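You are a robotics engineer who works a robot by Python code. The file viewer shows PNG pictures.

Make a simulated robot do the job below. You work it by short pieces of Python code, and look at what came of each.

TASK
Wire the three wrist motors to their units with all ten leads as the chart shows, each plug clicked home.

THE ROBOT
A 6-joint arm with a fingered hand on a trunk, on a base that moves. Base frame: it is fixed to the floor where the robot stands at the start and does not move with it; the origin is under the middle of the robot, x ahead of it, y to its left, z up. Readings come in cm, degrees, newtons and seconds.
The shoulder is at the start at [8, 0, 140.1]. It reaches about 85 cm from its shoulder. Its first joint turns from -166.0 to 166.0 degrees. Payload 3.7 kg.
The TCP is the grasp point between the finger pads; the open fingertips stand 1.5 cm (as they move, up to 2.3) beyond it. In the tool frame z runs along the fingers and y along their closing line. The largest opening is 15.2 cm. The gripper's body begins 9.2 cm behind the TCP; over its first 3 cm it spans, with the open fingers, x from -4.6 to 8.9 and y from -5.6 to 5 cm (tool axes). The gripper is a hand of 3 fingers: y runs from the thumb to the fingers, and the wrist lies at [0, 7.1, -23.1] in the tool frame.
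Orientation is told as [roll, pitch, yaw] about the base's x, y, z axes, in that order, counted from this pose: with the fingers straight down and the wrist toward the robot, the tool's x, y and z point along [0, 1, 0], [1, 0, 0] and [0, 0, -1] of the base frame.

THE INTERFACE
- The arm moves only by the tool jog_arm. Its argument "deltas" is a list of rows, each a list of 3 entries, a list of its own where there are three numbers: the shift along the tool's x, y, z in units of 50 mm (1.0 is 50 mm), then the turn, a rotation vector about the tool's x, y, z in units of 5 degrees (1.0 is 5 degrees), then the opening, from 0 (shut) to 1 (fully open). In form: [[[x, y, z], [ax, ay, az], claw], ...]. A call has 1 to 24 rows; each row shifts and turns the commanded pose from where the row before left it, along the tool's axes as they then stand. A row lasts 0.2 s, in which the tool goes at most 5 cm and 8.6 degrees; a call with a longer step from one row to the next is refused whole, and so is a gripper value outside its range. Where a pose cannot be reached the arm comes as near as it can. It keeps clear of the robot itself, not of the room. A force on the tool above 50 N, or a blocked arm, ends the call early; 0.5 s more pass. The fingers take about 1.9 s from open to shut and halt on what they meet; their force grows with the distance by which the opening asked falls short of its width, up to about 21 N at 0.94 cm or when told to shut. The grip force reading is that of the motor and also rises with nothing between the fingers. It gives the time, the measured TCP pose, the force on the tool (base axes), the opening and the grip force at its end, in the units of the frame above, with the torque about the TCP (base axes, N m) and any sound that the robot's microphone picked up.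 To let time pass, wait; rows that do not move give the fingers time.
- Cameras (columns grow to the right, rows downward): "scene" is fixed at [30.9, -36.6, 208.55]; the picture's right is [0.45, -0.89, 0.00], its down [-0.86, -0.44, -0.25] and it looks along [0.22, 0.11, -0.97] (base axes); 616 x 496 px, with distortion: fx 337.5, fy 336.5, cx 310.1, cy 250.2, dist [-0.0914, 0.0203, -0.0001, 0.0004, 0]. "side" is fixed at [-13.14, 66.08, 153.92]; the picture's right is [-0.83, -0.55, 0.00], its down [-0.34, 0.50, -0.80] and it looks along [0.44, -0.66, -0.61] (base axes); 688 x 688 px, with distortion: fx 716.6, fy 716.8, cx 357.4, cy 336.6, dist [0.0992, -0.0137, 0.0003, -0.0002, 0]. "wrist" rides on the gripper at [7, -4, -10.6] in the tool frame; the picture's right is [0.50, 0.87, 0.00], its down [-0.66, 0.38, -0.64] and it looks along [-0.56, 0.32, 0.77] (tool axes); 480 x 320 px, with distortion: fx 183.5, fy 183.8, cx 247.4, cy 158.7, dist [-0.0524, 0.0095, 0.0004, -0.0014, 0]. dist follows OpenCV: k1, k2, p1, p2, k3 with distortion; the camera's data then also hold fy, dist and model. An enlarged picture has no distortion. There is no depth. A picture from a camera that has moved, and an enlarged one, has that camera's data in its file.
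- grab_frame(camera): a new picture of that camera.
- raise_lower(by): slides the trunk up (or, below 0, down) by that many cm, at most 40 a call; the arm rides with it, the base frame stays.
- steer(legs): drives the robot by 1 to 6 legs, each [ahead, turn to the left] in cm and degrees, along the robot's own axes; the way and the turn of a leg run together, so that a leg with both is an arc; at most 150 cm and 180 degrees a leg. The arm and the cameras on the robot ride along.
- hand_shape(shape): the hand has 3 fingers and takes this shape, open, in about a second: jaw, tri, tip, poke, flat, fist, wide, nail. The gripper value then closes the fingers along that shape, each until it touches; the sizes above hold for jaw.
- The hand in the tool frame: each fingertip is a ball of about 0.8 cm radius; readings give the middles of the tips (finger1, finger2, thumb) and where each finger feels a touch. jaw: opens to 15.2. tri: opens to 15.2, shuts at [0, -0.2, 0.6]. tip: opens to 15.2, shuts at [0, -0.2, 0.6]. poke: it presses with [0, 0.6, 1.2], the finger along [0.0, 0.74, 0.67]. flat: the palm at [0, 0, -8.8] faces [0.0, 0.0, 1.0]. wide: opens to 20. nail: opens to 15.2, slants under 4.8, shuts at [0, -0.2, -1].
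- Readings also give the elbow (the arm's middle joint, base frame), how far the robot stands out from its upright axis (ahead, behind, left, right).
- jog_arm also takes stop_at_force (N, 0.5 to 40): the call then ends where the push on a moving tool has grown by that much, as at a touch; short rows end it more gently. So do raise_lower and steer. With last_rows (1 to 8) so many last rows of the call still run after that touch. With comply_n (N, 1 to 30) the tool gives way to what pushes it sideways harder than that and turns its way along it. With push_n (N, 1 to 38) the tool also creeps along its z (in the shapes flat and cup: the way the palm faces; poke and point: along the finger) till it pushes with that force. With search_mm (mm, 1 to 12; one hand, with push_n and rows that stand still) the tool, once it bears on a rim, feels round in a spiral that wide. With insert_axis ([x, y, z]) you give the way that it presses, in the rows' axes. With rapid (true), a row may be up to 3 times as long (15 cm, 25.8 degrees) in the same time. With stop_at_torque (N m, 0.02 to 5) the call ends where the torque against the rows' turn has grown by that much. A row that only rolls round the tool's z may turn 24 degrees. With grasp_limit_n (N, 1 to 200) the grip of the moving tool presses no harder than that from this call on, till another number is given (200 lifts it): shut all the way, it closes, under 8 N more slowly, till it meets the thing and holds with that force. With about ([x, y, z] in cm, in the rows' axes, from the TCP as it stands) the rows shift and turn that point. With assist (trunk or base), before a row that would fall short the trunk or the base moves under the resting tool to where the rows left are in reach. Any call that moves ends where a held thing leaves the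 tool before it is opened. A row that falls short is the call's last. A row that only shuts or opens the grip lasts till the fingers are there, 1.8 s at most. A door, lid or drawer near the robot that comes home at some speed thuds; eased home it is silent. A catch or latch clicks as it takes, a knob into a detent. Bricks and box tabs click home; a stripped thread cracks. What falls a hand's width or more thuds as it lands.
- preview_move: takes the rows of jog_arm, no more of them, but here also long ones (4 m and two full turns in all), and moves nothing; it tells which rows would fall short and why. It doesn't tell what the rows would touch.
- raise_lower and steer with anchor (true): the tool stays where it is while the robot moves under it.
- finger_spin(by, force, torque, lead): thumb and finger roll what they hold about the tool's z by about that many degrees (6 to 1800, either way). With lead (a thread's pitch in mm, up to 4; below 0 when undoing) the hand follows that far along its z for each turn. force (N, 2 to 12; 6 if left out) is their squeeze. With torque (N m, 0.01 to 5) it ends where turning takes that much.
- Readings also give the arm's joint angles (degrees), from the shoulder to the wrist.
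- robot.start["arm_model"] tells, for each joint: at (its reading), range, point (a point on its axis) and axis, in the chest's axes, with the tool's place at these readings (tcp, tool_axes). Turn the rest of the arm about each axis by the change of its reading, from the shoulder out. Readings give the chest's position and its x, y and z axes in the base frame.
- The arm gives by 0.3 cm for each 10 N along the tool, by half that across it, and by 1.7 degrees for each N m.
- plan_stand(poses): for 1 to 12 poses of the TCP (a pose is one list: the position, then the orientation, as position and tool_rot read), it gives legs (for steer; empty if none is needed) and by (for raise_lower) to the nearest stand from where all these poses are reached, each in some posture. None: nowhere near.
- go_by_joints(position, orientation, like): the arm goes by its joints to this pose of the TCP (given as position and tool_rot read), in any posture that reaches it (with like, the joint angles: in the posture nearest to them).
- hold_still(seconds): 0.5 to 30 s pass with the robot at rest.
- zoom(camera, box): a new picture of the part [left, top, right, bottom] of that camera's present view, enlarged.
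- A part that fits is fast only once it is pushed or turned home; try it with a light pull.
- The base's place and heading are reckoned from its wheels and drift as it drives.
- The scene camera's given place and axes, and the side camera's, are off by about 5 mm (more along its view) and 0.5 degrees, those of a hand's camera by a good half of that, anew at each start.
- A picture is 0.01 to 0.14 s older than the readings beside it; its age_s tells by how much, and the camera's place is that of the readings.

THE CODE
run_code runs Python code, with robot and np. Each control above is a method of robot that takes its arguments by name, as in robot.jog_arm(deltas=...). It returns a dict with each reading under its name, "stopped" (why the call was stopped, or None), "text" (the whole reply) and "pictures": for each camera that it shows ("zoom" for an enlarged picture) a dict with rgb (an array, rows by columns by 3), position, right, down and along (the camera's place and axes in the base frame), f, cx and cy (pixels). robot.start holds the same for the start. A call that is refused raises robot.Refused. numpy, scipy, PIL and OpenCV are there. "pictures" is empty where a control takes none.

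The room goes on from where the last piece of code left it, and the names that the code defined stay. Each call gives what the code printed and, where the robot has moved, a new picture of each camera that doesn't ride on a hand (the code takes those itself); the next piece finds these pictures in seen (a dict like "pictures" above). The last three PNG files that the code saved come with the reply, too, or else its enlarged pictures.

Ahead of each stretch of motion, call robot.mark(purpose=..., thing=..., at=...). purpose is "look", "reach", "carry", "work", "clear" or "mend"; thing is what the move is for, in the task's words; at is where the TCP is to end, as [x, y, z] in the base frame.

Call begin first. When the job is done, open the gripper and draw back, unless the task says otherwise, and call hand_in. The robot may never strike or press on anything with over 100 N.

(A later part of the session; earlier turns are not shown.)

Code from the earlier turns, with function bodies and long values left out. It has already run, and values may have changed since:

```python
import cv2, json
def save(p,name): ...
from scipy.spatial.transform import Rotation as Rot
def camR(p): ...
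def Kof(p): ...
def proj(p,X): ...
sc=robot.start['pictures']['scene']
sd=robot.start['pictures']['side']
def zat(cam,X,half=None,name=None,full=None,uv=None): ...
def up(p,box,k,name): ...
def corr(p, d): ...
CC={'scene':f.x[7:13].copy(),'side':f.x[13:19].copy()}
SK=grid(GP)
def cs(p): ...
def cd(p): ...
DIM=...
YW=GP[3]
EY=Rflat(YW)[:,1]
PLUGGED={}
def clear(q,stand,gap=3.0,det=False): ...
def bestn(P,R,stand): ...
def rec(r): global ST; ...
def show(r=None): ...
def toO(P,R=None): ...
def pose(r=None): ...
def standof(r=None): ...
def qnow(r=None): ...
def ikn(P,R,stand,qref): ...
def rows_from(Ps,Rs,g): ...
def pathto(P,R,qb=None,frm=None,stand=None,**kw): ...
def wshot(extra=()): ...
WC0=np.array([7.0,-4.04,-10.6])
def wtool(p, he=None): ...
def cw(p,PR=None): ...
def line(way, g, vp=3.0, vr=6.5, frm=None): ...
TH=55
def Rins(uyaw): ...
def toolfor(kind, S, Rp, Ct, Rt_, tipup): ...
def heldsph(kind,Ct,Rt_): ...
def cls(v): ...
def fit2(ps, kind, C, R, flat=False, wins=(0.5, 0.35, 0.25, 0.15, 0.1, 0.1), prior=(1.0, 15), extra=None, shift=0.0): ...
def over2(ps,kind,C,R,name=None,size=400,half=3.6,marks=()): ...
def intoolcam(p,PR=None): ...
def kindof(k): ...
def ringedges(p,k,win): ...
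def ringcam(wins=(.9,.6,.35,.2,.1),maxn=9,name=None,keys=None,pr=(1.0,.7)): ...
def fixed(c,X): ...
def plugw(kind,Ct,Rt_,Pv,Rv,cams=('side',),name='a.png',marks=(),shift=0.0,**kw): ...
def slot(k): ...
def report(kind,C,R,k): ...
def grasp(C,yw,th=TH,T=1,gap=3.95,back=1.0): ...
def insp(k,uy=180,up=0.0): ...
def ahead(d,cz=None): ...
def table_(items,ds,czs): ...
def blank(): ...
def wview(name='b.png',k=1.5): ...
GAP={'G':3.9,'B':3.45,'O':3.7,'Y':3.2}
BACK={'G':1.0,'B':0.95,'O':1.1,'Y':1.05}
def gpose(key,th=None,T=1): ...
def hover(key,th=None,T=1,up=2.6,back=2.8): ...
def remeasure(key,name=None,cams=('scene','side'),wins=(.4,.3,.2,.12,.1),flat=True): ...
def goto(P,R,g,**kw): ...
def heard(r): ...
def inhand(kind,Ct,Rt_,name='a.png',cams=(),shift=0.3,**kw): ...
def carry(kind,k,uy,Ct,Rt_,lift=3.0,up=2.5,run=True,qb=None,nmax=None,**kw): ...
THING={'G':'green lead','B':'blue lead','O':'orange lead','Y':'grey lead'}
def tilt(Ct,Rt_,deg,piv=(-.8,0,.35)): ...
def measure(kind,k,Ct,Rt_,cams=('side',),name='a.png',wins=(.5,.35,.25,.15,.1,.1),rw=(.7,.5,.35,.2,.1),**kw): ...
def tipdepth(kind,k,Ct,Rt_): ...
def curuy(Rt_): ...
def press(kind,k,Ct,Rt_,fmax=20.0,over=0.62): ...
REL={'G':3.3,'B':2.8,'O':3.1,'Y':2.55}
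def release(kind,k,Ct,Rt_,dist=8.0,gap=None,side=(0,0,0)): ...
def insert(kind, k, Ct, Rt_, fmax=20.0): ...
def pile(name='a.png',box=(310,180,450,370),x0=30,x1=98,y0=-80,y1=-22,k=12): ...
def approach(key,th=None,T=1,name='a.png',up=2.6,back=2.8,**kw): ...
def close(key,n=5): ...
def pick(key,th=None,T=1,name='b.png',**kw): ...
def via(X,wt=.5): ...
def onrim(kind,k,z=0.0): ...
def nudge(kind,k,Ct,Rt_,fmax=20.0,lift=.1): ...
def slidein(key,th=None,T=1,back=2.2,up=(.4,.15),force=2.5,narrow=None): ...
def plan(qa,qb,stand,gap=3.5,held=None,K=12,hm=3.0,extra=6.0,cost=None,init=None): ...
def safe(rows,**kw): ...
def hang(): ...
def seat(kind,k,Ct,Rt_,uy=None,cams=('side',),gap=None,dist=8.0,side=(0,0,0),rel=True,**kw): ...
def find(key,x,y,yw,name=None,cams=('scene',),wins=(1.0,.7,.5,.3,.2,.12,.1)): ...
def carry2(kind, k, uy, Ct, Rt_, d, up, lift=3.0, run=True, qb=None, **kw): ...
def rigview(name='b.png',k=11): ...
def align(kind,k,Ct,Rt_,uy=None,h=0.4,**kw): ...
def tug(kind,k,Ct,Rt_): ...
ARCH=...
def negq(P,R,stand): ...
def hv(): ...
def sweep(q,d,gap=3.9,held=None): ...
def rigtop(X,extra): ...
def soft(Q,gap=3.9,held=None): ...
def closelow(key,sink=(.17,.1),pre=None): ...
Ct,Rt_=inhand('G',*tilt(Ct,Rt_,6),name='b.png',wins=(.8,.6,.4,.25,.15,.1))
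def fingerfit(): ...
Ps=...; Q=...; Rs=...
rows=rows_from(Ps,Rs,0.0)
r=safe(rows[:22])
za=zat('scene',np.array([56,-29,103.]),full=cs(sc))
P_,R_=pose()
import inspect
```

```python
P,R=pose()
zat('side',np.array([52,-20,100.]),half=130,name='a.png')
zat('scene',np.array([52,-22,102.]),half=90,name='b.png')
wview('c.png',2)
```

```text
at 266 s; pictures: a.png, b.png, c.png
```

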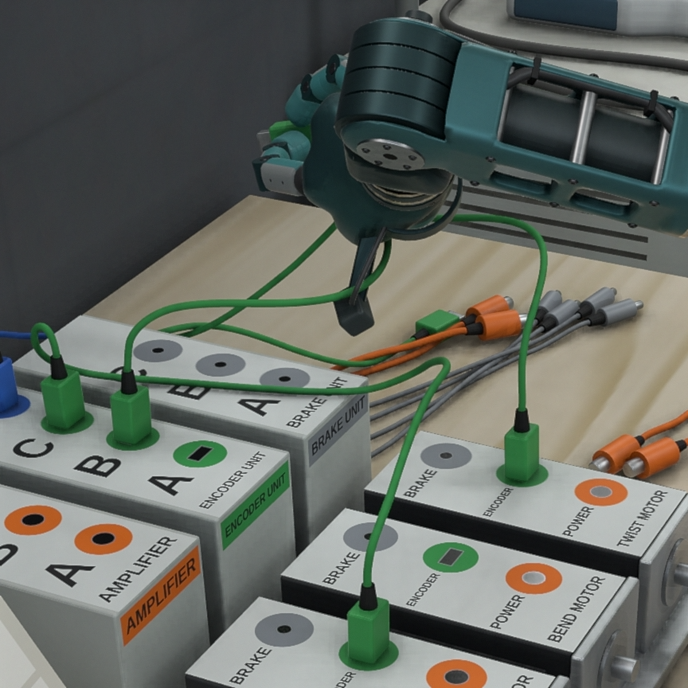

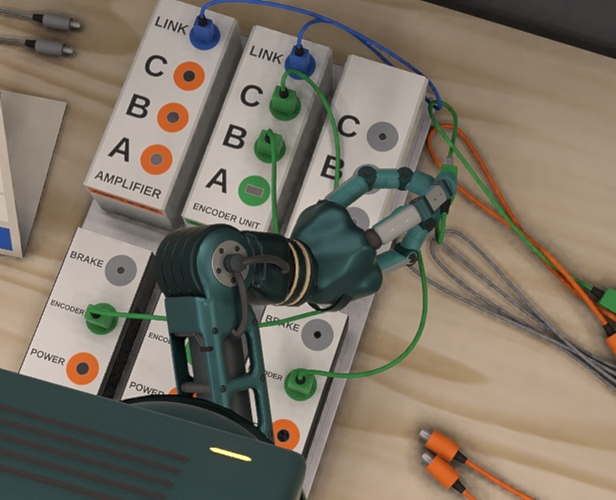

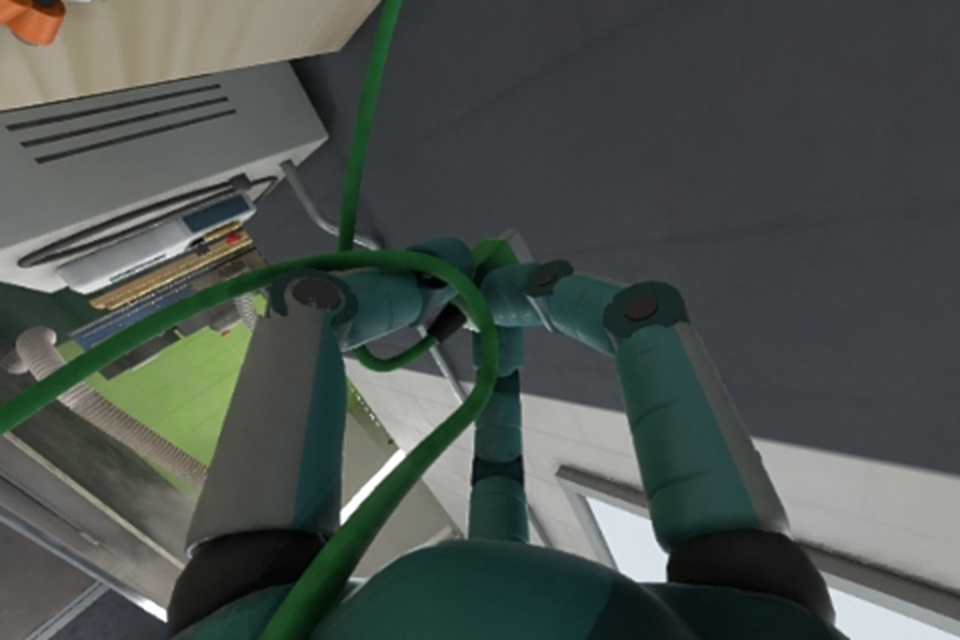

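```python
for k,v in SK.items(): print(k,np.round(v,1))
for i in range(20,len(Ps)):
    print(i,Ps[i].round(1),'cam',(Ps[i]+Rs[i]@np.array([7,-4,-10.6])).round(1),'plug',(Ps[i]+Rs[i]@Ct).round(1),'z',Rs[i][:,2].round(2))
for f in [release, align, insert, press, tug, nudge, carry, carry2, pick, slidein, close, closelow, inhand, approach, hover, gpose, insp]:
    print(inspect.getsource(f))
```

```text
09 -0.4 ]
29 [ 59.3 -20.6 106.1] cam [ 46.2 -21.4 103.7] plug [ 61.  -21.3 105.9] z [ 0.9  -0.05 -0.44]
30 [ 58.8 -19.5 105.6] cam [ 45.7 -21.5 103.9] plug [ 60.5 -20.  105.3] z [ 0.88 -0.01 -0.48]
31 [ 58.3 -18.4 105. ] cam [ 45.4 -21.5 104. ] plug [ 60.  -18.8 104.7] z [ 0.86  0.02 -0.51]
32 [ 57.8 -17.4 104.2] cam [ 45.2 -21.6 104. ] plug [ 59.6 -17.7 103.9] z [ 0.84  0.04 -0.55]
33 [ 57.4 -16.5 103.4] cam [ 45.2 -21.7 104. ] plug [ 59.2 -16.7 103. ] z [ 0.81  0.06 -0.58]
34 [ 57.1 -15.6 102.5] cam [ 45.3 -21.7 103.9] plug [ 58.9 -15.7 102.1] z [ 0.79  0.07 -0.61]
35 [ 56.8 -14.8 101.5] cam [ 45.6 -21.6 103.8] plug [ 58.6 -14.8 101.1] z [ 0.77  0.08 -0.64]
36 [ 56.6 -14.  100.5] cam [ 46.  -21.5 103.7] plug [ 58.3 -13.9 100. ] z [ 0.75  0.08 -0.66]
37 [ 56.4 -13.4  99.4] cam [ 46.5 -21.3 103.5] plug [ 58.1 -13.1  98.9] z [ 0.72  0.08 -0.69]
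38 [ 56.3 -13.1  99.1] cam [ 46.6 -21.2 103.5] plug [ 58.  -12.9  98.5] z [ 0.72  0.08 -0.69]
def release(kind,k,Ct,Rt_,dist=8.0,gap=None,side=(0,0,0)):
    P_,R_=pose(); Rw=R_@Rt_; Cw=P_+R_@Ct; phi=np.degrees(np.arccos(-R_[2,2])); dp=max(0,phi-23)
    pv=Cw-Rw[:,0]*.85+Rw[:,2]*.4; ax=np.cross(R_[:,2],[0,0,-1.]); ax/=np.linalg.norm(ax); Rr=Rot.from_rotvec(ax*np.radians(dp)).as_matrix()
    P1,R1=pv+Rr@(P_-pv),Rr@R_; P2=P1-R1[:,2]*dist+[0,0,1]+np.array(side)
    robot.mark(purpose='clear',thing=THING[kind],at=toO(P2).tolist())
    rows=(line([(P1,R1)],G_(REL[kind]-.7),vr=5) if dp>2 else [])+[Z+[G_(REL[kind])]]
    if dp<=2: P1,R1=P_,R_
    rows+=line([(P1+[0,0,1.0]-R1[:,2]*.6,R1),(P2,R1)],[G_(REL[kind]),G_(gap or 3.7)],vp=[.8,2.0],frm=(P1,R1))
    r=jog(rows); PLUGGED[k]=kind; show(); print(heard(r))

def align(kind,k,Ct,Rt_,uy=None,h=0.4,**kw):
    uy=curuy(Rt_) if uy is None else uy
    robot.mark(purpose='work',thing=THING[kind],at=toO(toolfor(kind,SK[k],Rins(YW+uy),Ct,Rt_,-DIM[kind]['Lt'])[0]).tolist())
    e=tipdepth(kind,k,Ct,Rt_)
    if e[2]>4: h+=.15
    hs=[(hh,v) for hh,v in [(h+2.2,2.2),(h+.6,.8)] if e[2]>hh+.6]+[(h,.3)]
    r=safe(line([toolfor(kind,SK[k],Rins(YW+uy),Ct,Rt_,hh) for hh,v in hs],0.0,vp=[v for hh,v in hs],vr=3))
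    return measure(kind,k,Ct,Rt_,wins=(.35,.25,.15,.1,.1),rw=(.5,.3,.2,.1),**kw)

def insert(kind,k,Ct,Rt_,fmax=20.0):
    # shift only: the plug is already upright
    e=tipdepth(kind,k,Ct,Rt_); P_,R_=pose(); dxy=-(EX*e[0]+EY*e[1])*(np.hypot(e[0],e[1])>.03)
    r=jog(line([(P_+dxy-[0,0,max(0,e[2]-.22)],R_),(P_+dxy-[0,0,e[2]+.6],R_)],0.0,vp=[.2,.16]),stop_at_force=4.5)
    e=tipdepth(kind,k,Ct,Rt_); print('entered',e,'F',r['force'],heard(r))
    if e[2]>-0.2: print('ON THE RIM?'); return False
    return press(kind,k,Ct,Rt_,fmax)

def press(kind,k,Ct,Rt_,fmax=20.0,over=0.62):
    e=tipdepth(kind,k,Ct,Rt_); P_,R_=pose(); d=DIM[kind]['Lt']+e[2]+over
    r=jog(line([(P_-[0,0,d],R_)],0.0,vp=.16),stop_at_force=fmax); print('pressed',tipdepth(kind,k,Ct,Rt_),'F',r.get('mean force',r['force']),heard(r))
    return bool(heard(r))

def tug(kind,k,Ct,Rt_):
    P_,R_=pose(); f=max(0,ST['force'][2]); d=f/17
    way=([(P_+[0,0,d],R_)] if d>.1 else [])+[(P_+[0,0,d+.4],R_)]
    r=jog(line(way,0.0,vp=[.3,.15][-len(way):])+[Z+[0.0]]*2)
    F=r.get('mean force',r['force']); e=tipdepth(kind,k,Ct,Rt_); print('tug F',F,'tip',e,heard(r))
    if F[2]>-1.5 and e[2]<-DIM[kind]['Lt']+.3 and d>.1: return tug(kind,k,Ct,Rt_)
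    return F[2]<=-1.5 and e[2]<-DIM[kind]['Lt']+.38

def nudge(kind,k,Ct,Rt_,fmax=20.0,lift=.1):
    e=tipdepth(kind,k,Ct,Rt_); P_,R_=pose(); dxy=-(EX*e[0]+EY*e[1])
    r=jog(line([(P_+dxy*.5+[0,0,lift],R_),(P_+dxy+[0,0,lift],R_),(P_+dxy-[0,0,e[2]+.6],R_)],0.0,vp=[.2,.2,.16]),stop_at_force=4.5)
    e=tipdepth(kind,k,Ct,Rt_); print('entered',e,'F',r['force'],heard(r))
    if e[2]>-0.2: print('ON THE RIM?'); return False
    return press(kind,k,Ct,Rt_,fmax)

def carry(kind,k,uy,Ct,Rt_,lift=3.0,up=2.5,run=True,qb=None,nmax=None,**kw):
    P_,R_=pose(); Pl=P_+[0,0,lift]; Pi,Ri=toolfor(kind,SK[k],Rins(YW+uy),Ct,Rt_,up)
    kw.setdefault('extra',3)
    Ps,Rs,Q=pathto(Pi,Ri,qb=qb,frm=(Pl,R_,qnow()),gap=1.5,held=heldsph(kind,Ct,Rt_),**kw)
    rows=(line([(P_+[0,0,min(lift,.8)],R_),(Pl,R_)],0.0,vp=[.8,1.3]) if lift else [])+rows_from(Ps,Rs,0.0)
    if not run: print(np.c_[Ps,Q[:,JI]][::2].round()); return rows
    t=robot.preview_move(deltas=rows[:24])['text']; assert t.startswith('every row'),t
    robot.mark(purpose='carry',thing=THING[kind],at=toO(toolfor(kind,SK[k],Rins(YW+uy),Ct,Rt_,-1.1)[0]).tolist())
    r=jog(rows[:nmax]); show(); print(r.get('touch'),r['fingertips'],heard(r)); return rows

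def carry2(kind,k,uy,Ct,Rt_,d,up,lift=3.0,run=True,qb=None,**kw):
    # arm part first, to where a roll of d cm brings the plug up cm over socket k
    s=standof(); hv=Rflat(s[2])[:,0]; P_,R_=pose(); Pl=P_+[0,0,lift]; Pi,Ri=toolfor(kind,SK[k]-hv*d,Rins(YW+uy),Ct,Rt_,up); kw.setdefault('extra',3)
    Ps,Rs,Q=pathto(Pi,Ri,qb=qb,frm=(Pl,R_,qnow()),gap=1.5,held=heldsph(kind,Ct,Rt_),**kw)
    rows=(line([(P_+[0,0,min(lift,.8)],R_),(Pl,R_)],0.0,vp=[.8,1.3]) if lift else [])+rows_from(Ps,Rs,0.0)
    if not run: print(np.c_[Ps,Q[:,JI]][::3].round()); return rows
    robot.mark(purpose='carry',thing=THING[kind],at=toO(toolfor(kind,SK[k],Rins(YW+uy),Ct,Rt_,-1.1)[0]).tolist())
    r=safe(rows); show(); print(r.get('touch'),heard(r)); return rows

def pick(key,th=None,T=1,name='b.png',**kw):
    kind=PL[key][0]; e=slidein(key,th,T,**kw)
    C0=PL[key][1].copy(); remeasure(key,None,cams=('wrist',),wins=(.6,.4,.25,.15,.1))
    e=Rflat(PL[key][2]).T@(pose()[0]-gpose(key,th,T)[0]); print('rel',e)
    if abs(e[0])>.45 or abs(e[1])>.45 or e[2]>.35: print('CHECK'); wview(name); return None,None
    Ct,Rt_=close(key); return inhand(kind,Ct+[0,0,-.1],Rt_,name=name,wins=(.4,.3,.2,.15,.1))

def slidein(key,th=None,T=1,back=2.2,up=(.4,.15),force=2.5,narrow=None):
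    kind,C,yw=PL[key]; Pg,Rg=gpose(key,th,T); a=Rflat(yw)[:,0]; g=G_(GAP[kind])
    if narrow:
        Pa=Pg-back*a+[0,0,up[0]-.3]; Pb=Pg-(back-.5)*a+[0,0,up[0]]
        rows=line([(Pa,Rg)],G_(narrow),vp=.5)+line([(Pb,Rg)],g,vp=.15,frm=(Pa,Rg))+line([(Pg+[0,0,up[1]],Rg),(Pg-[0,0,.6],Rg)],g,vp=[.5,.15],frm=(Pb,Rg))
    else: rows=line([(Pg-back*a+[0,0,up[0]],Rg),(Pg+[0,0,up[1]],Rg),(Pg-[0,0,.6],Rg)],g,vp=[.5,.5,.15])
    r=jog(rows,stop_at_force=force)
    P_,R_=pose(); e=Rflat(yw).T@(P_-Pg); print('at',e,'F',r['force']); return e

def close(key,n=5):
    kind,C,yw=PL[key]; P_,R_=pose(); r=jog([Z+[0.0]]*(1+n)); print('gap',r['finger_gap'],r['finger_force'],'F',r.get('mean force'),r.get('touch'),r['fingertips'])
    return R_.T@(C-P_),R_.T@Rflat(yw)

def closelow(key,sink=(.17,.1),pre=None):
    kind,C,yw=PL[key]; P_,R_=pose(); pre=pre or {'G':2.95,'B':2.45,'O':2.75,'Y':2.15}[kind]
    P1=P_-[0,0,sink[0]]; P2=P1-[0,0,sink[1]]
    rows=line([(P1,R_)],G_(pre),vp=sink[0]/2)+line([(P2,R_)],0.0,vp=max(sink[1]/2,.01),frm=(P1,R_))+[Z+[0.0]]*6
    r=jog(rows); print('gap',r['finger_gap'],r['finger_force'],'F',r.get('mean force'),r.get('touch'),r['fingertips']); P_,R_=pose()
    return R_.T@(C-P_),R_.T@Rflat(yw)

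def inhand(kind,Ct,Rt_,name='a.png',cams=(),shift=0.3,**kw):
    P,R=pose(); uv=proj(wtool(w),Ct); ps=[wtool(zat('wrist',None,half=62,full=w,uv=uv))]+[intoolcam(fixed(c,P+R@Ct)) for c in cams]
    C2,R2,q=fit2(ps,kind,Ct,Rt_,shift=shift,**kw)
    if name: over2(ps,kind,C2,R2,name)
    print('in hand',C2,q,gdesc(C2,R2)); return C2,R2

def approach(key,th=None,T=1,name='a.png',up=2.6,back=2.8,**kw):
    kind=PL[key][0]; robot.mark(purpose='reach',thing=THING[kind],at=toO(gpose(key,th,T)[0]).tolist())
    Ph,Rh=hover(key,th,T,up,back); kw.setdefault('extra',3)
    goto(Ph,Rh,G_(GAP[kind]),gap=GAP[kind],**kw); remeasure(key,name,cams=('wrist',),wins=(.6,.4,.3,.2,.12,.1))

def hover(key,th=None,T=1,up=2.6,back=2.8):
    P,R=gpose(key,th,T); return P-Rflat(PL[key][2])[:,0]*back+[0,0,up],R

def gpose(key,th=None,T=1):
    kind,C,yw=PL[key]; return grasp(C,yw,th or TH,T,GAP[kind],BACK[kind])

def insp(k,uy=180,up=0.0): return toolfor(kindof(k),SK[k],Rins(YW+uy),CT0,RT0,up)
at 266 s; pictures: none, as the robot has not moved
```

```python
for k,v in SK.items(): print(k,np.round(v,1))
for i in range(21,30):
    print(i,Ps[i].round(1),'cam',(Ps[i]+Rs[i]@np.array([7,-4,-10.6])).round(1),'plug',(Ps[i]+Rs[i]@Ct).round(1))
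print(GAP,BACK,REL,THING,DIM,TH,PLUGGED); print(ARCH if len(str(ARCH))<1500 else str(ARCH)[:1500])
```

```text
roll_brake [44.5 -3.8 90.4]
roll_enc [39.1 -4.6 90.4]
roll_pow [33.6 -5.4 90.4]
bend_brake [ 46.1 -14.6  90.4]
bend_enc [ 40.7 -15.4  90.4]
bend_pow [ 35.2 -16.2  90.4]
twist_brake [ 47.7 -25.5  90.4]
twist_enc [ 42.3 -26.3  90.4]
twist_pow [ 36.8 -27.1  90.4]
ampA [56.4 -2.  93.3]
ampB [61.3 -1.3 93.3]
ampC [66.3 -0.6 93.3]
ampL [71.2  0.2 93.3]
encA [ 58.  -12.9  93.3]
encB [ 62.9 -12.2  93.3]
encC [ 67.9 -11.4  93.3]
encL [ 72.8 -10.7  93.3]
brkA [ 59.6 -23.8  93.3]
brkB [ 64.5 -23.   93.3]
brkC [ 69.5 -22.3  93.3]
21 [ 62.5 -31.5 107. ] cam [ 54.  -22.5 102.2] plug [ 63.6 -33.  106.7]
22 [ 62.2 -30.2 107.1] cam [ 52.8 -22.2 102.3] plug [ 63.4 -31.5 106.9]
23 [ 61.9 -28.8 107.2] cam [ 51.6 -21.9 102.4] plug [ 63.2 -30.1 107. ]
24 [ 61.6 -27.4 107.2] cam [ 50.4 -21.7 102.6] plug [ 62.9 -28.6 107. ]
25 [ 61.2 -26.  107.2] cam [ 49.4 -21.6 102.8] plug [ 62.6 -27.1 107. ]
26 [ 60.8 -24.6 107.1] cam [ 48.5 -21.5 103. ] plug [ 62.3 -25.5 106.9]
27 [ 60.3 -23.2 106.9] cam [ 47.6 -21.4 103.3] plug [ 61.9 -24.1 106.7]
28 [ 59.8 -21.9 106.6] cam [ 46.9 -21.4 103.5] plug [ 61.5 -22.6 106.3]
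29 [ 59.3 -20.6 106.1] cam [ 46.2 -21.4 103.7] plug [ 61.  -21.3 105.9]
{'G': 3.9, 'B': 3.45, 'O': 3.7, 'Y': 3.2} {'G': 1.0, 'B': 0.95, 'O': 1.1, 'Y': 1.05} {'G': 3.3, 'B': 2.8, 'O': 3.1, 'Y': 2.55} {'G': 'green lead', 'B': 'blue lead', 'O': 'orange lead', 'Y': 'grey lead'} {'O': {'rd': 1, 'L': 3.3, 'W': 2.06, 'H': 2.06, 'Lt': 1.2, 'w': 1.03, 'h': 1.1, 'Lk': 1.4, 'k1': 1.12, 'k2': 0.72}, 'Y': {'rd': 1, 'L': 3.2, 'W': 1.55, 'H': 1.55, 'Lt': 1.15, 'w': 0.65, 'h': 0.7, 'Lk': 1.4, 'k1': 1.1, 'k2': 0.72}, 'G': {'rd': 0, 'L': 3.1, 'W': 2.22, 'H': 1.6, 'Lt': 1.08, 'w': 1.5, 'h': 0.8, 'Lk': 1.4, 'k1': 1.12, 'k2': 0.72}, 'B': {'rd': 0, 'L': 3.0, 'W': 1.8, 'H': 1.42, 'Lt': 1.1, 'w': 1.1, 'h': 0.85, 'Lk': 1.4, 'k1': 1.12, 'k2': 0.72}} 55 {'twist_enc': 'G3b', 'encL': 'B', 'ampL': 'B', 'encC': 'G', 'roll_enc': 'G', 'encB': 'G'}
[array([ 45., -27.,  98.,   4.]), array([ 53. , -29. ,  98. ,   3.5]), array([ 60. , -31. ,  96. ,   2.5]), array([ 66. , -33. ,  94. ,   2.5]), array([ 66. , -24. ,  98. ,   2.5]), array([ 65, -16, 100,   3]), array([77, -8, 99,  5]), array([ 79, -16,  97,   5]), array([ 80, -24,  92,   5]), array([41. , -9. , 99. ,  3.5]), array([ 44. , -17. ,  98. ,   3.5]), array([ 50, -25,  96,   3]), array([ 71. , -13. ,  99. ,   3.5])]
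at 266 s; pictures: none, as the robot has not moved
```

```python
import types
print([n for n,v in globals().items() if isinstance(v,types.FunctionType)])
pa=corr(zat('side',np.array([52,-20,100.]),half=130),CC['side']); pb=cs(zat('scene',np.array([52,-22,102.]),half=90))
def rayd(p,uv):
    K=Kof(p); d=np.array(p.get('dist',np.zeros(5)),float); n=cv2.undistortPoints(np.array([[uv]],float),K,d)[0,0]
    v=camR(p).T@np.r_[n,1]; return np.array(p['position'],float),v/np.linalg.norm(v)
def tri2(p1,uv1,p2,poly):
    o,v=rayd(p1,uv1); ts=np.arange(40,160,.05); X=o+ts[:,None]*v; U=proj(p2,X); poly=np.array(poly,float)
    S=np.vstack([np.linspace(poly[i],poly[i+1],30) for i in range(len(poly)-1)]); d=np.linalg.norm(U[:,None]-S[None],axis=2).min(1); i=d.argmin(); return X[i].round(1),round(d[i],1)
polyb=[(267,133),(272,150),(274,190),(277,230),(281,270),(290,300)]
for uv in [(130,350),(140,322),(170,306),(210,302),(260,303),(310,301),(345,295)]: print(uv,tri2(pa,uv,pb,polyb))
polyb=[(300,378),(340,376),(385,368),(412,345),(423,310),(420,260)]
for uv in [(523,400),(535,320),(545,260),(530,228),(490,217),(455,215)]: print(uv,tri2(pa,uv,pb,polyb))
save(pb,'b.png')
```

```text
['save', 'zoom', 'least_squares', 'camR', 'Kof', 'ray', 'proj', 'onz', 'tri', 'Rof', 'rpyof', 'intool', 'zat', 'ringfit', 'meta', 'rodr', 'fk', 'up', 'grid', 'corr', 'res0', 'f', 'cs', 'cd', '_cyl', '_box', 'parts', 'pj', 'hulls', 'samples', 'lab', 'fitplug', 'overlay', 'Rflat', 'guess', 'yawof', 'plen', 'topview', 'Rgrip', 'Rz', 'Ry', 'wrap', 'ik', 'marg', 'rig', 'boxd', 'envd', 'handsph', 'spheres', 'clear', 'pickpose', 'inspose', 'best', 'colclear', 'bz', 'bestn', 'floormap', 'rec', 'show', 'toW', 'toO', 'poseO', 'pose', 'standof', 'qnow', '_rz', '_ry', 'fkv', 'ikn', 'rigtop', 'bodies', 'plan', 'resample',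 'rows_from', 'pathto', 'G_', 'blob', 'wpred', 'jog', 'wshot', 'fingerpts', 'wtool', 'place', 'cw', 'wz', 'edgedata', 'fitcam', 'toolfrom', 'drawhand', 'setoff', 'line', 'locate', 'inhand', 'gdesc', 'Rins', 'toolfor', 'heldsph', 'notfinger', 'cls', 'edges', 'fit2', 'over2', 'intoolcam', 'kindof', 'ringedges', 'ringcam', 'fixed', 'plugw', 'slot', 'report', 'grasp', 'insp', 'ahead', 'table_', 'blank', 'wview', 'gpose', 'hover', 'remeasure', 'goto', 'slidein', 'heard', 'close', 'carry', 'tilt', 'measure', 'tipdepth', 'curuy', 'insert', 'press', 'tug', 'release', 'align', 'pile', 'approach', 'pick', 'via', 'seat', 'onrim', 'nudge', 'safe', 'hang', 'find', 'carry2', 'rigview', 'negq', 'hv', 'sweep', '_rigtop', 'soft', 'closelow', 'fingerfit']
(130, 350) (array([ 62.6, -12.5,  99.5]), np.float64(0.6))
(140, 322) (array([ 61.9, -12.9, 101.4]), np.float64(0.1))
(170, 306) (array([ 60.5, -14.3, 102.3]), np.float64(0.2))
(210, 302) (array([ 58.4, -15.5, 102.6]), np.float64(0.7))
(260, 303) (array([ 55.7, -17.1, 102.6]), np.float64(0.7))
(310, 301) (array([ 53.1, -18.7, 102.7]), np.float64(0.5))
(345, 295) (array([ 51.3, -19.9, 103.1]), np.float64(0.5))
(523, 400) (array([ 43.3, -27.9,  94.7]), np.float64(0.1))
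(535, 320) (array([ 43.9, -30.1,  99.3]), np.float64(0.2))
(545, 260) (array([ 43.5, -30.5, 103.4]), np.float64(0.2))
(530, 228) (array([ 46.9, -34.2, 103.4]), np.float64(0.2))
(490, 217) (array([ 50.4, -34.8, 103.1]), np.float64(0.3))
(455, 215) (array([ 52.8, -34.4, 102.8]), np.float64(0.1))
at 266 s; pictures: b.png
```

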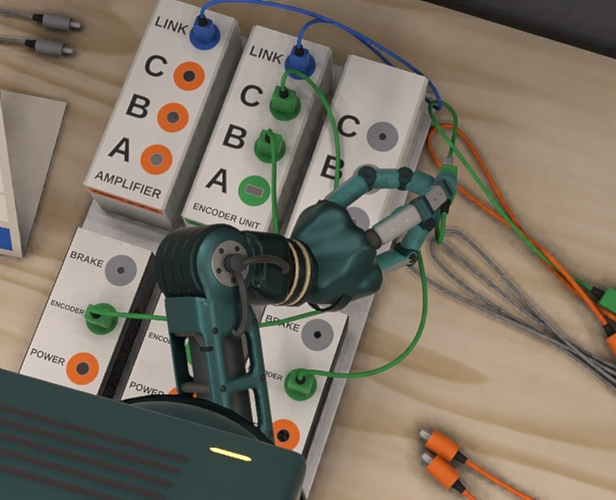

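```python
Pi,Ri=toolfor('G',SK['encA'],Rins(YW+180),Ct,Rt_,2.5); st=standof(); q0=qnow(); print(q0.round())
for a in (15,20,25,30,35,40):
    Rv=Rot.from_rotvec(np.radians(-a)*EY).as_matrix()@Ri; Cv=np.array([58.5,-11.8,107.0]); Pv=Cv-Rv@Ct
    m,q=bestn(Pv,Rv,st); print(a,Rv[:,2].round(2),'cam',(Pv+Rv@np.array([7,-4,-10.6])).round(1),round(m,1),None if q is None else (q.round(),clear(q,st,1.5,True)))
```

```text
[ -24.  -13.    0.  119.  -49. -102.   27.]
15 [ 0.87  0.1  -0.48] cam [ 46.3 -20.2 108.6] 15.2 (array([ -61.,  -12.,    0.,  114.,  -86., -100.,  -51.]), {})
20 [ 0.91  0.11 -0.41] cam [ 46.2 -20.2 107.4] 14.7 (array([ -62.,  -13.,    0.,  110.,  -90., -100.,  -44.]), {})
25 [ 0.94  0.11 -0.32] cam [ 46.2 -20.2 106.3] 13.9 (array([ -63.,  -13.,    0.,  105.,  -93., -101.,  -37.]), {})
30 [ 0.96  0.12 -0.24] cam [ 46.3 -20.2 105.1] 12.7 (array([ -64.,  -13.,    0.,  100.,  -96., -102.,  -30.]), {})
35 [ 0.98  0.12 -0.16] cam [ 46.6 -20.2 103.9] 11.3 (array([ -64.,  -12.,    0.,   95.,  -99., -104.,  -23.]), {})
40 [ 0.99  0.12 -0.07] cam [ 46.9 -20.1 102.8] 9.5 (array([ -64.,  -11.,    0.,   89., -102., -105.,  -16.]), {})
at 266 s; pictures: none, as the robot has not moved
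```

```python
Rv=Rot.from_rotvec(np.radians(-28)*EY).as_matrix()@Ri; Cv=np.array([58.6,-12.0,107.3]); Pv=Cv-Rv@Ct
Ps,Rs,Q=pathto(Pv,Rv,gap=1.5,held=heldsph('G',Ct,Rt_),extra=0,vp=2.0,vr=5) if False else (None,None,None)
rows=line([(Pv,Rv)],0.0,vp=1.5,vr=4.5); print(len(rows))
P_,R_=pose(); rv=Rot.from_matrix(R_.T@Rv).as_rotvec()
for t in np.linspace(0,1,6):
    R=R_@Rot.from_rotvec(rv*t).as_matrix(); P=P_+(Pv-P_)*t; print((P+R@Ct).round(1),(P+R@np.array([7,-4,-10.6])).round(1),(P+R@(Ct+Rt_[:,0]*2.6)).round(1))
robot.mark(purpose='carry',thing='green lead',at=toO(Pi).tolist())
r=safe(rows,stop_at_force=4); show(); print(r['force'],r.get('touch'),heard(r))
zat('side',np.array([52,-20,100.]),half=130,name='a.png')
zat('scene',np.array([52,-22,102.]),half=90,name='b.png')
wview('c.png',1.5)
```

```text
21
[ 63.6 -31.2 106.5] [ 52.9 -21.9 101.9] [ 65.9 -30.3 105.9]
[ 62.6 -27.5 106.9] [ 50.5 -21.6 100.7] [ 64.8 -26.4 105.9]
[ 61.7 -23.7 107.1] [ 48.5 -21.7 100.5] [ 63.6 -22.6 105.7]
[ 60.7 -19.8 107.3] [ 47.2 -21.7 101.4] [ 62.4 -18.9 105.5]
[ 59.7 -15.9 107.4] [ 46.5 -21.5 103.2] [ 61.1 -15.3 105.2]
[ 58.6 -12.  107.3] [ 46.4 -20.4 105.9] [ 59.8 -11.8 105. ]
t 274.1 P [55.96, -12.73, 106.82] rot [-72.0, 27.5, 105.2] F [1.2, 0.4, -1.4] M [0.06, -0.07, 0.04] gap 1.58 21.0 stop None
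[1.2, 0.4, -1.4] [None, [-1.38, 0.61, 0.68], [-0.29, -1.33, 0.59]] []
at 275 s; pictures: scene, side, a.png, b.png, c.png
```

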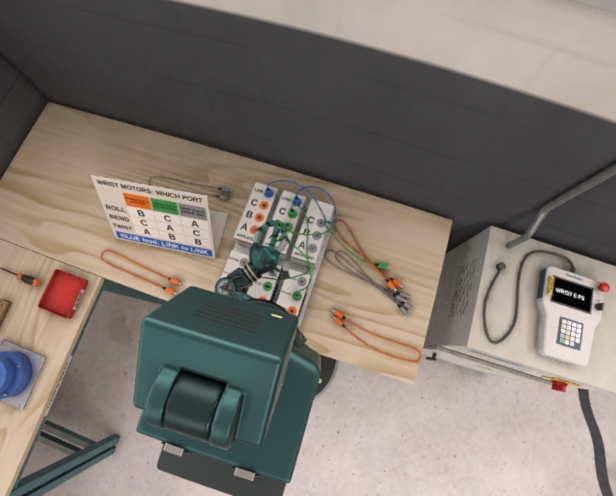

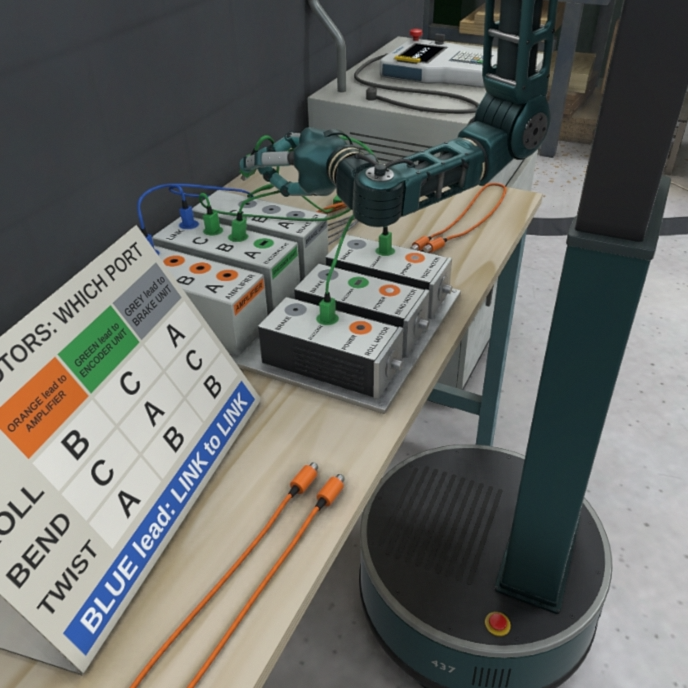

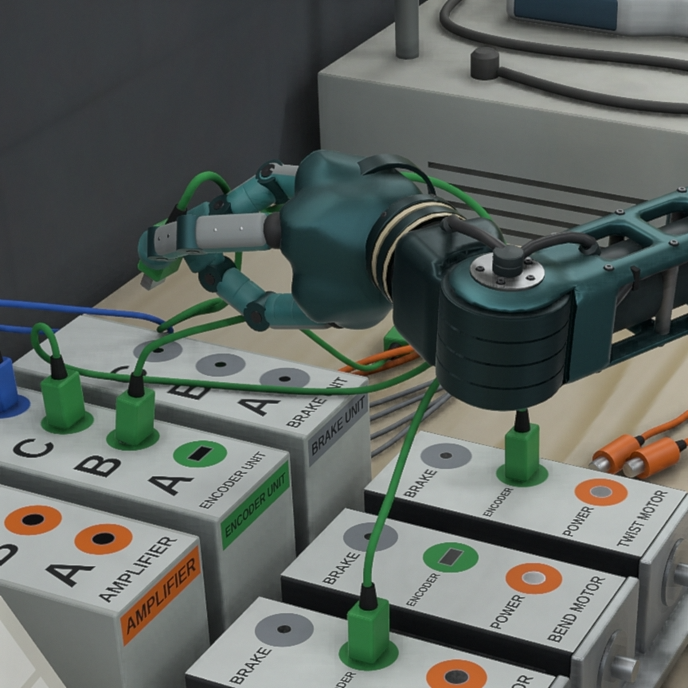

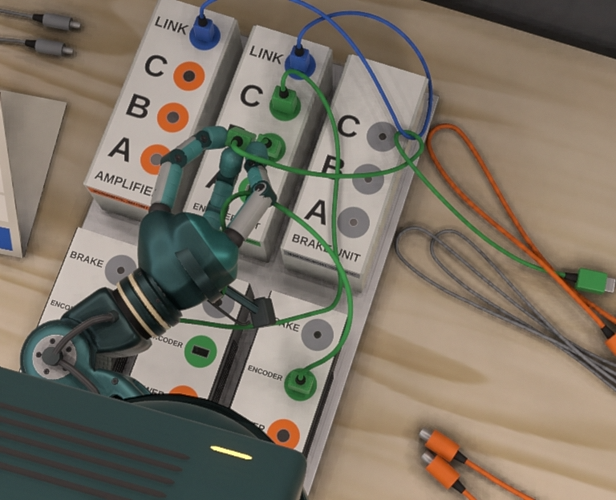

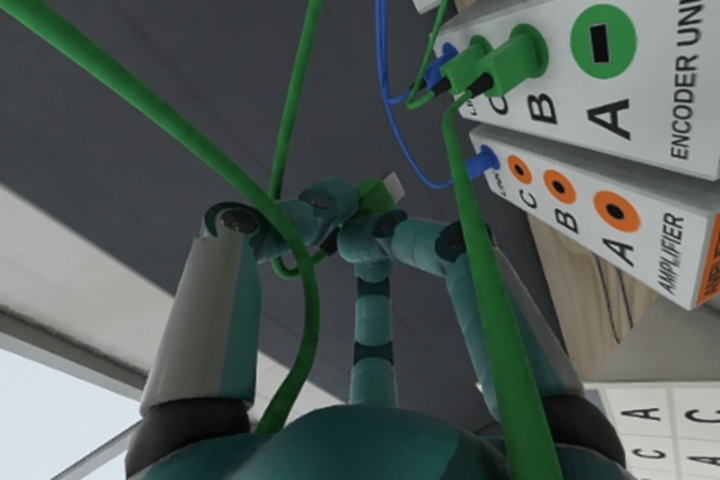

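```python
zat('side',np.array([50,-17,105.]),half=70,name='a.png')
zat('scene',np.array([49,-17,104.]),half=45,name='b.png')
wview('c.png',2)
```

```text
at 275 s; pictures: a.png, b.png, c.png
```

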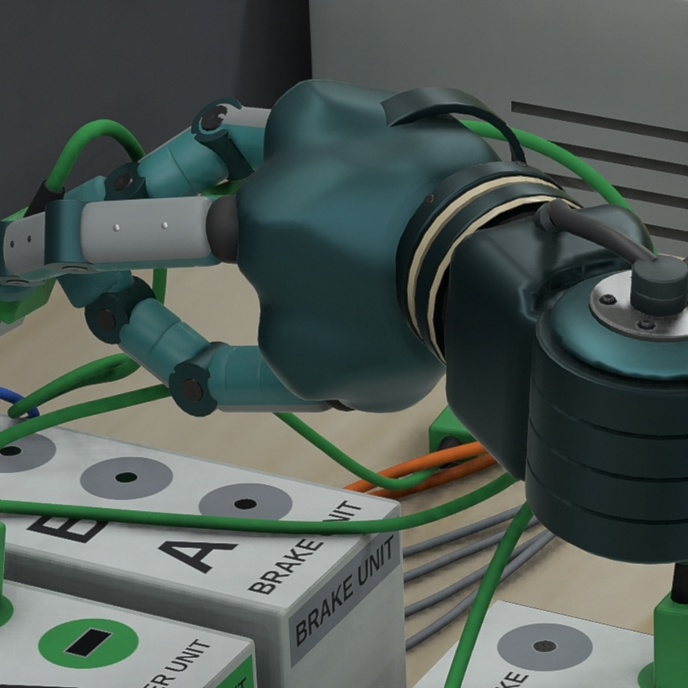

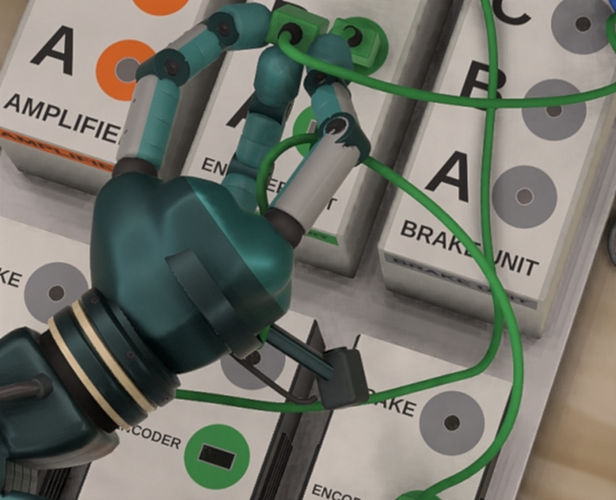

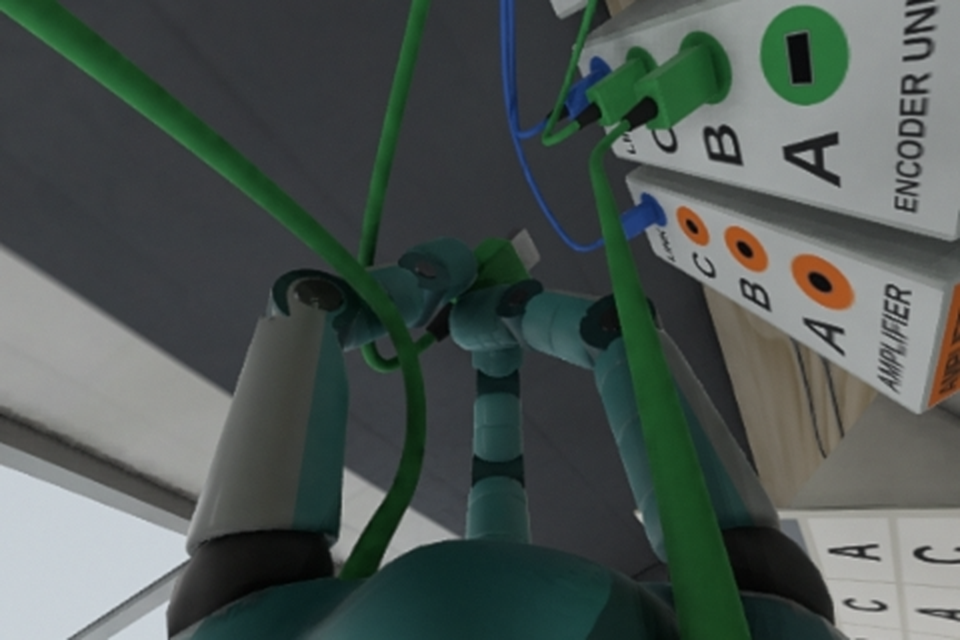

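```python
P_,R_=pose()
pw=wtool(wshot()); pw=dict(pw); 
pww=dict(pw); pww['position']=P_+R_@np.array(pw['position'])
for k in ('right','down','along'): pww[k]=R_@np.array(pw[k])
pb=cs(zat('scene',np.array([49,-17,104.]),half=45)); pa=corr(zat('side',np.array([52,-20,100.]),half=130),CC['side'])
def tri3(p1,uv1,p2,poly,t0=1,t1=30):
    o,v=rayd(p1,uv1); ts=np.arange(t0,t1,.05); X=o+ts[:,None]*v; U=proj(p2,X); poly=np.array(poly,float)
    S=np.vstack([np.linspace(poly[i],poly[i+1],30) for i in range(len(poly)-1)]); d=np.linalg.norm(U[:,None]-S[None],axis=2).min(1); i=d.argmin(); return X[i],round(d[i],1)
polyb=[(267,212),(263,180),(278,148),(305,138),(365,160),(420,195),(480,260),(510,330),(515,400),(490,455),(430,490)]
for uv in [(20,10),(150,110),(300,225),(380,300),(412,380),(410,470),(385,530),(358,572)]:
    X,d=tri3(pww,np.array(uv)/2,pb,polyb); print(uv,X.round(1),(R_.T@(X-P_)).round(1),d)
polya=[(137,372),(143,348),(165,335),(205,325),(245,318),(300,310),(350,300)]
for uv in [(600,160),(615,250),(640,350),(670,470),(712,630)]:
    X,d=tri3(pww,np.array(uv)/2,pa,polya); print(uv,X.round(1),(R_.T@(X-P_)).round(1),d)
print(robot.hold_still(seconds=.5)['text'] if False else ST.get('force'))
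```

```text
(20, 10) [ 53.  -22.9 109.1] [ 4.4 -9.  -5.3] 1.2
(150, 110) [ 53.5 -21.7 109.1] [ 3.6 -8.  -4.8] 0.8
(300, 225) [ 53.9 -19.1 109. ] [ 2.3 -5.9 -4. ] 0.9
(380, 300) [ 53.8 -16.8 109. ] [ 1.2 -3.9 -3.9] 1.0
(412, 380) [ 52.9 -15.  109.6] [-0.1 -2.4 -4.7] 0.1
(410, 470) [ 50.6 -15.1 110. ] [ 0.1 -2.1 -7. ] 0.3
(385, 530) [ 49.4 -15.7 110.3] [ 0.3 -2.4 -8.3] 5.9
(358, 572) [ 49.  -15.7 110.9] [-0.1 -2.6 -8.8] 13.0
(600, 160) [ 56.4 -15.  102.1] [5.6 0.3 0.7] 0.2
(615, 250) [ 54.6 -13.3 103.3] [ 4.1  1.6 -1.2] 0.2
(640, 350) [ 51.6 -12.8 104.6] [ 3.2  2.1 -4.3] 0.1
(670, 470) [ 49.1 -12.4 105.7] [ 2.6  2.5 -7. ] 0.1
(712, 630) [ 46.7 -12.9 106.6] [ 2.5  2.2 -9.6] 0.3
[1.2, 0.4, -1.4]
at 275 s; pictures: 568_zoom.png, 569_zoom.png
```

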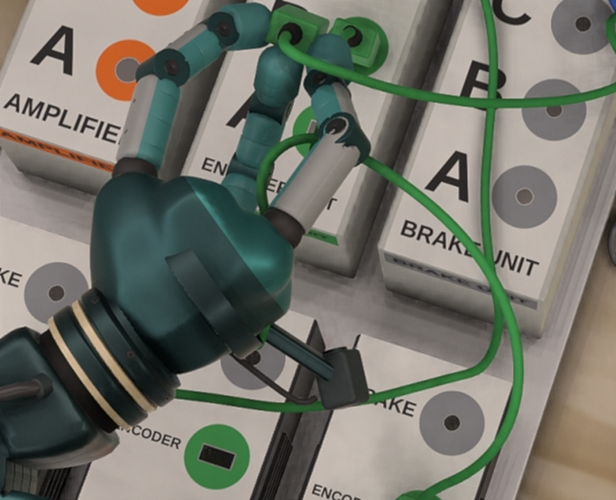

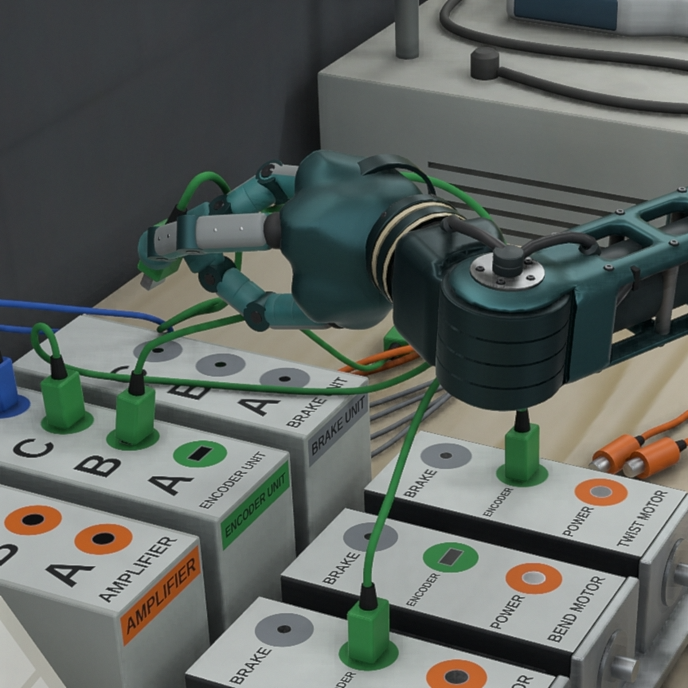

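```python
CAMT=np.array([7,-4,-10.6])
R22=np.array([[0.22,0.41,0.88],[0.78,0.47,-0.41],[-0.58,0.78,-0.22]]); u_,_,v_=np.linalg.svd(R22); R22=u_@v_
P1=np.array([59.,-26.,104.])-R22@CAMT; print(P1,bestn(P1,R22,standof()))
P_,R_=pose(); rv=Rot.from_matrix(R_.T@R22).as_rotvec(); c0=P_+R_@CAMT; c1=P1+R22@CAMT; way=[]
for t in np.linspace(0,1,7)[1:]:
    R=R_@Rot.from_rotvec(rv*t).as_matrix(); c=c0+(c1-c0)*t; way.append((c-R@CAMT,R)); print(way[-1][0].round(1),c.round(1),clear(ikn(way[-1][0],R,standof(),qnow()),standof(),1.5,True))
rows=line(way,0.0,vp=1.6,vr=5); print(len(rows))
robot.mark(purpose='mend',thing='green lead caught on the hand',at=toO(P1).tolist())
r=safe(rows,stop_at_force=4); show(); print(r['force'],r.get('touch'),heard(r))
zat('side',np.array([55,-22,100.]),half=130,name='a.png')
zat('scene',np.array([55,-24,102.]),half=90,name='b.png')
wview('c.png',1.5)
```

```text
[ 68.49 -33.96 108.89] (np.float64(20.778808909665074), array([ -9.07,  -6.34,   0.  , 117.59, -46.15, -94.22,  13.12]))
[ 59.8 -15.4 109. ] [ 48.5 -21.5 105.7] {}
[ 62.4 -18.8 110.3] [ 50.6 -22.4 105.3] {}
[ 64.5 -22.6 111. ] [ 52.7 -23.3 105. ] {}
[ 66.2 -26.6 111. ] [ 54.8 -24.2 104.7] {}
[ 67.5 -30.4 110.3] [ 56.9 -25.1 104.3] {}
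[ 68.5 -34.  108.9] [ 59. -26. 104.] {}
24
t 285.8 P [67.52, -34.35, 108.55] rot [-69.7, -51.2, 49.0] F [0.8, -0.8, 0.3] M [-0.03, -0.01, -0.01] gap 1.58 21.0 stop None
[0.8, -0.8, 0.3] [None, [-1.46, 0.54, 0.64], [-0.28, -1.42, 0.64]] []
at 286 s; pictures: scene, side, a.png, b.png, c.png
```

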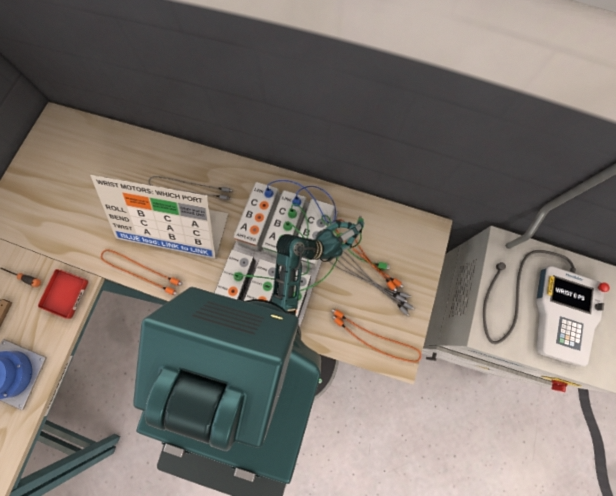

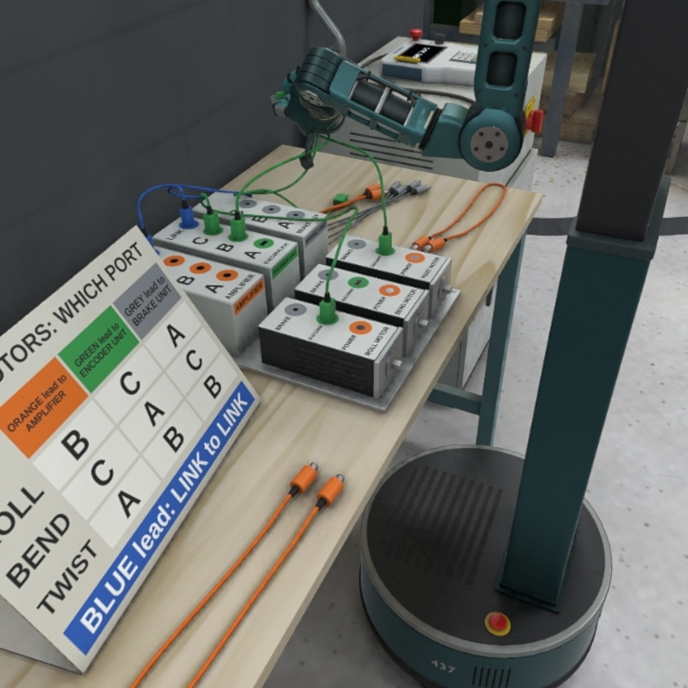

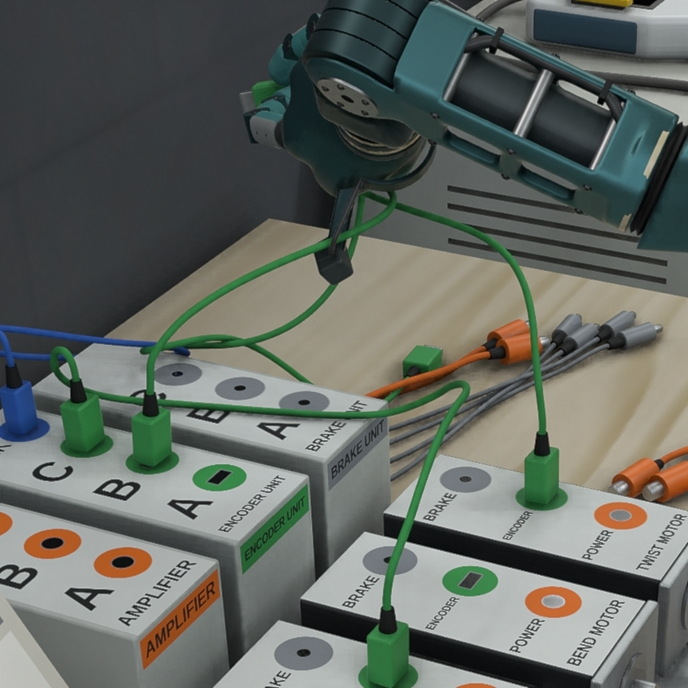

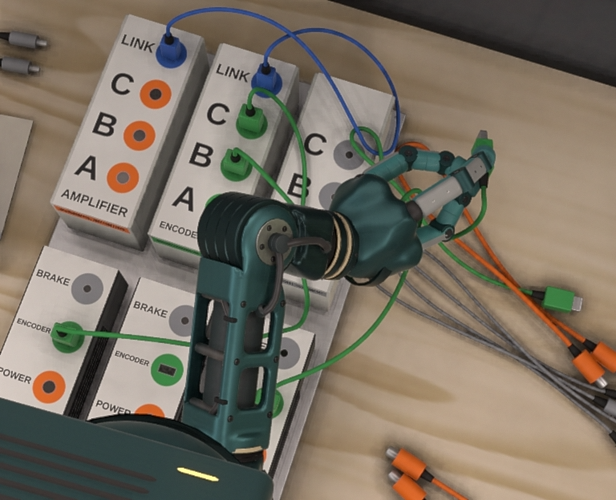

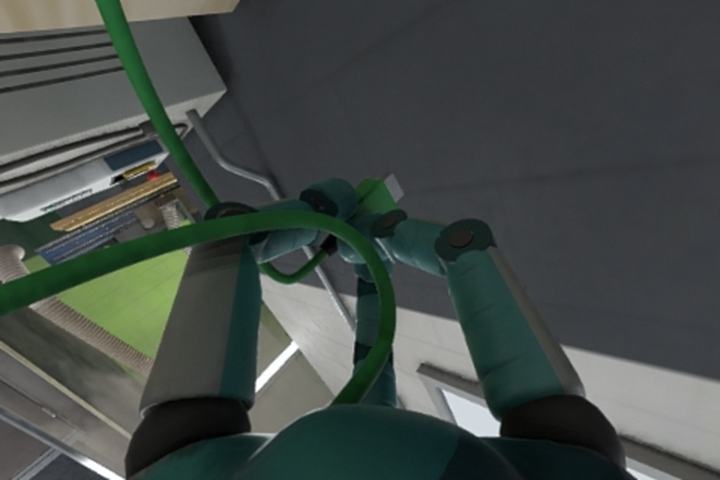

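```python
P_,R_=pose()
pa=corr(zat('side',np.array([59,-28,106.]),half=57,name='a.png'),CC['side'])
pb=cs(zat('scene',np.array([60,-29,106.]),half=51,name='b.png'))
wview('c.png',2); pww=cw(wshot())
print(robot.start['arm_model'].keys())
print(ST['text'] if 'text' in ST else ST.keys())
```

```text
dict_keys(['at', 'range', 'point', 'axis', 'slides', 'tcp', 'tool_axes'])
time: 285.8
position: [67.52, -34.35, 108.55]
tool_rot: [-69.7, -51.2, 49.0]
force: [0.8, -0.8, 0.3]
moment: [-0.03, -0.01, -0.01]
finger_gap: 1.58
finger_force: 21.0
shape: jaw
fingertips: [[-0.93, -0.48, -0.75], [-1.71, 1.08, 0.65], [0.01, -1.78, 0.59]]
touch: [-, [-1.46, 0.54, 0.64], [-0.28, -1.42, 0.64]]
joint angles: [-9.1, -6.3, 0.0, 117.1, -46.5, -93.9, 13.2]
elbow: [25.95, -30.29, 112.94]
joints allow a turn about the tool's z of: [140.0, -180.0]
trunk travel left (down, up): [-83.4, 0.6]
robot x, y, heading: [18.11, -31.38, 10.8]
stands out: [49.8, 26.8, 30.4, 30.4]
chest position: [18.33, -31.47, 147.24]
chest axes: [[0.983, 0.1838, 0.0], [-0.1838, 0.983, 0.0002], [0.0, -0.0002, 1.0]]
at 286 s; pictures: a.png, b.png, c.png
```

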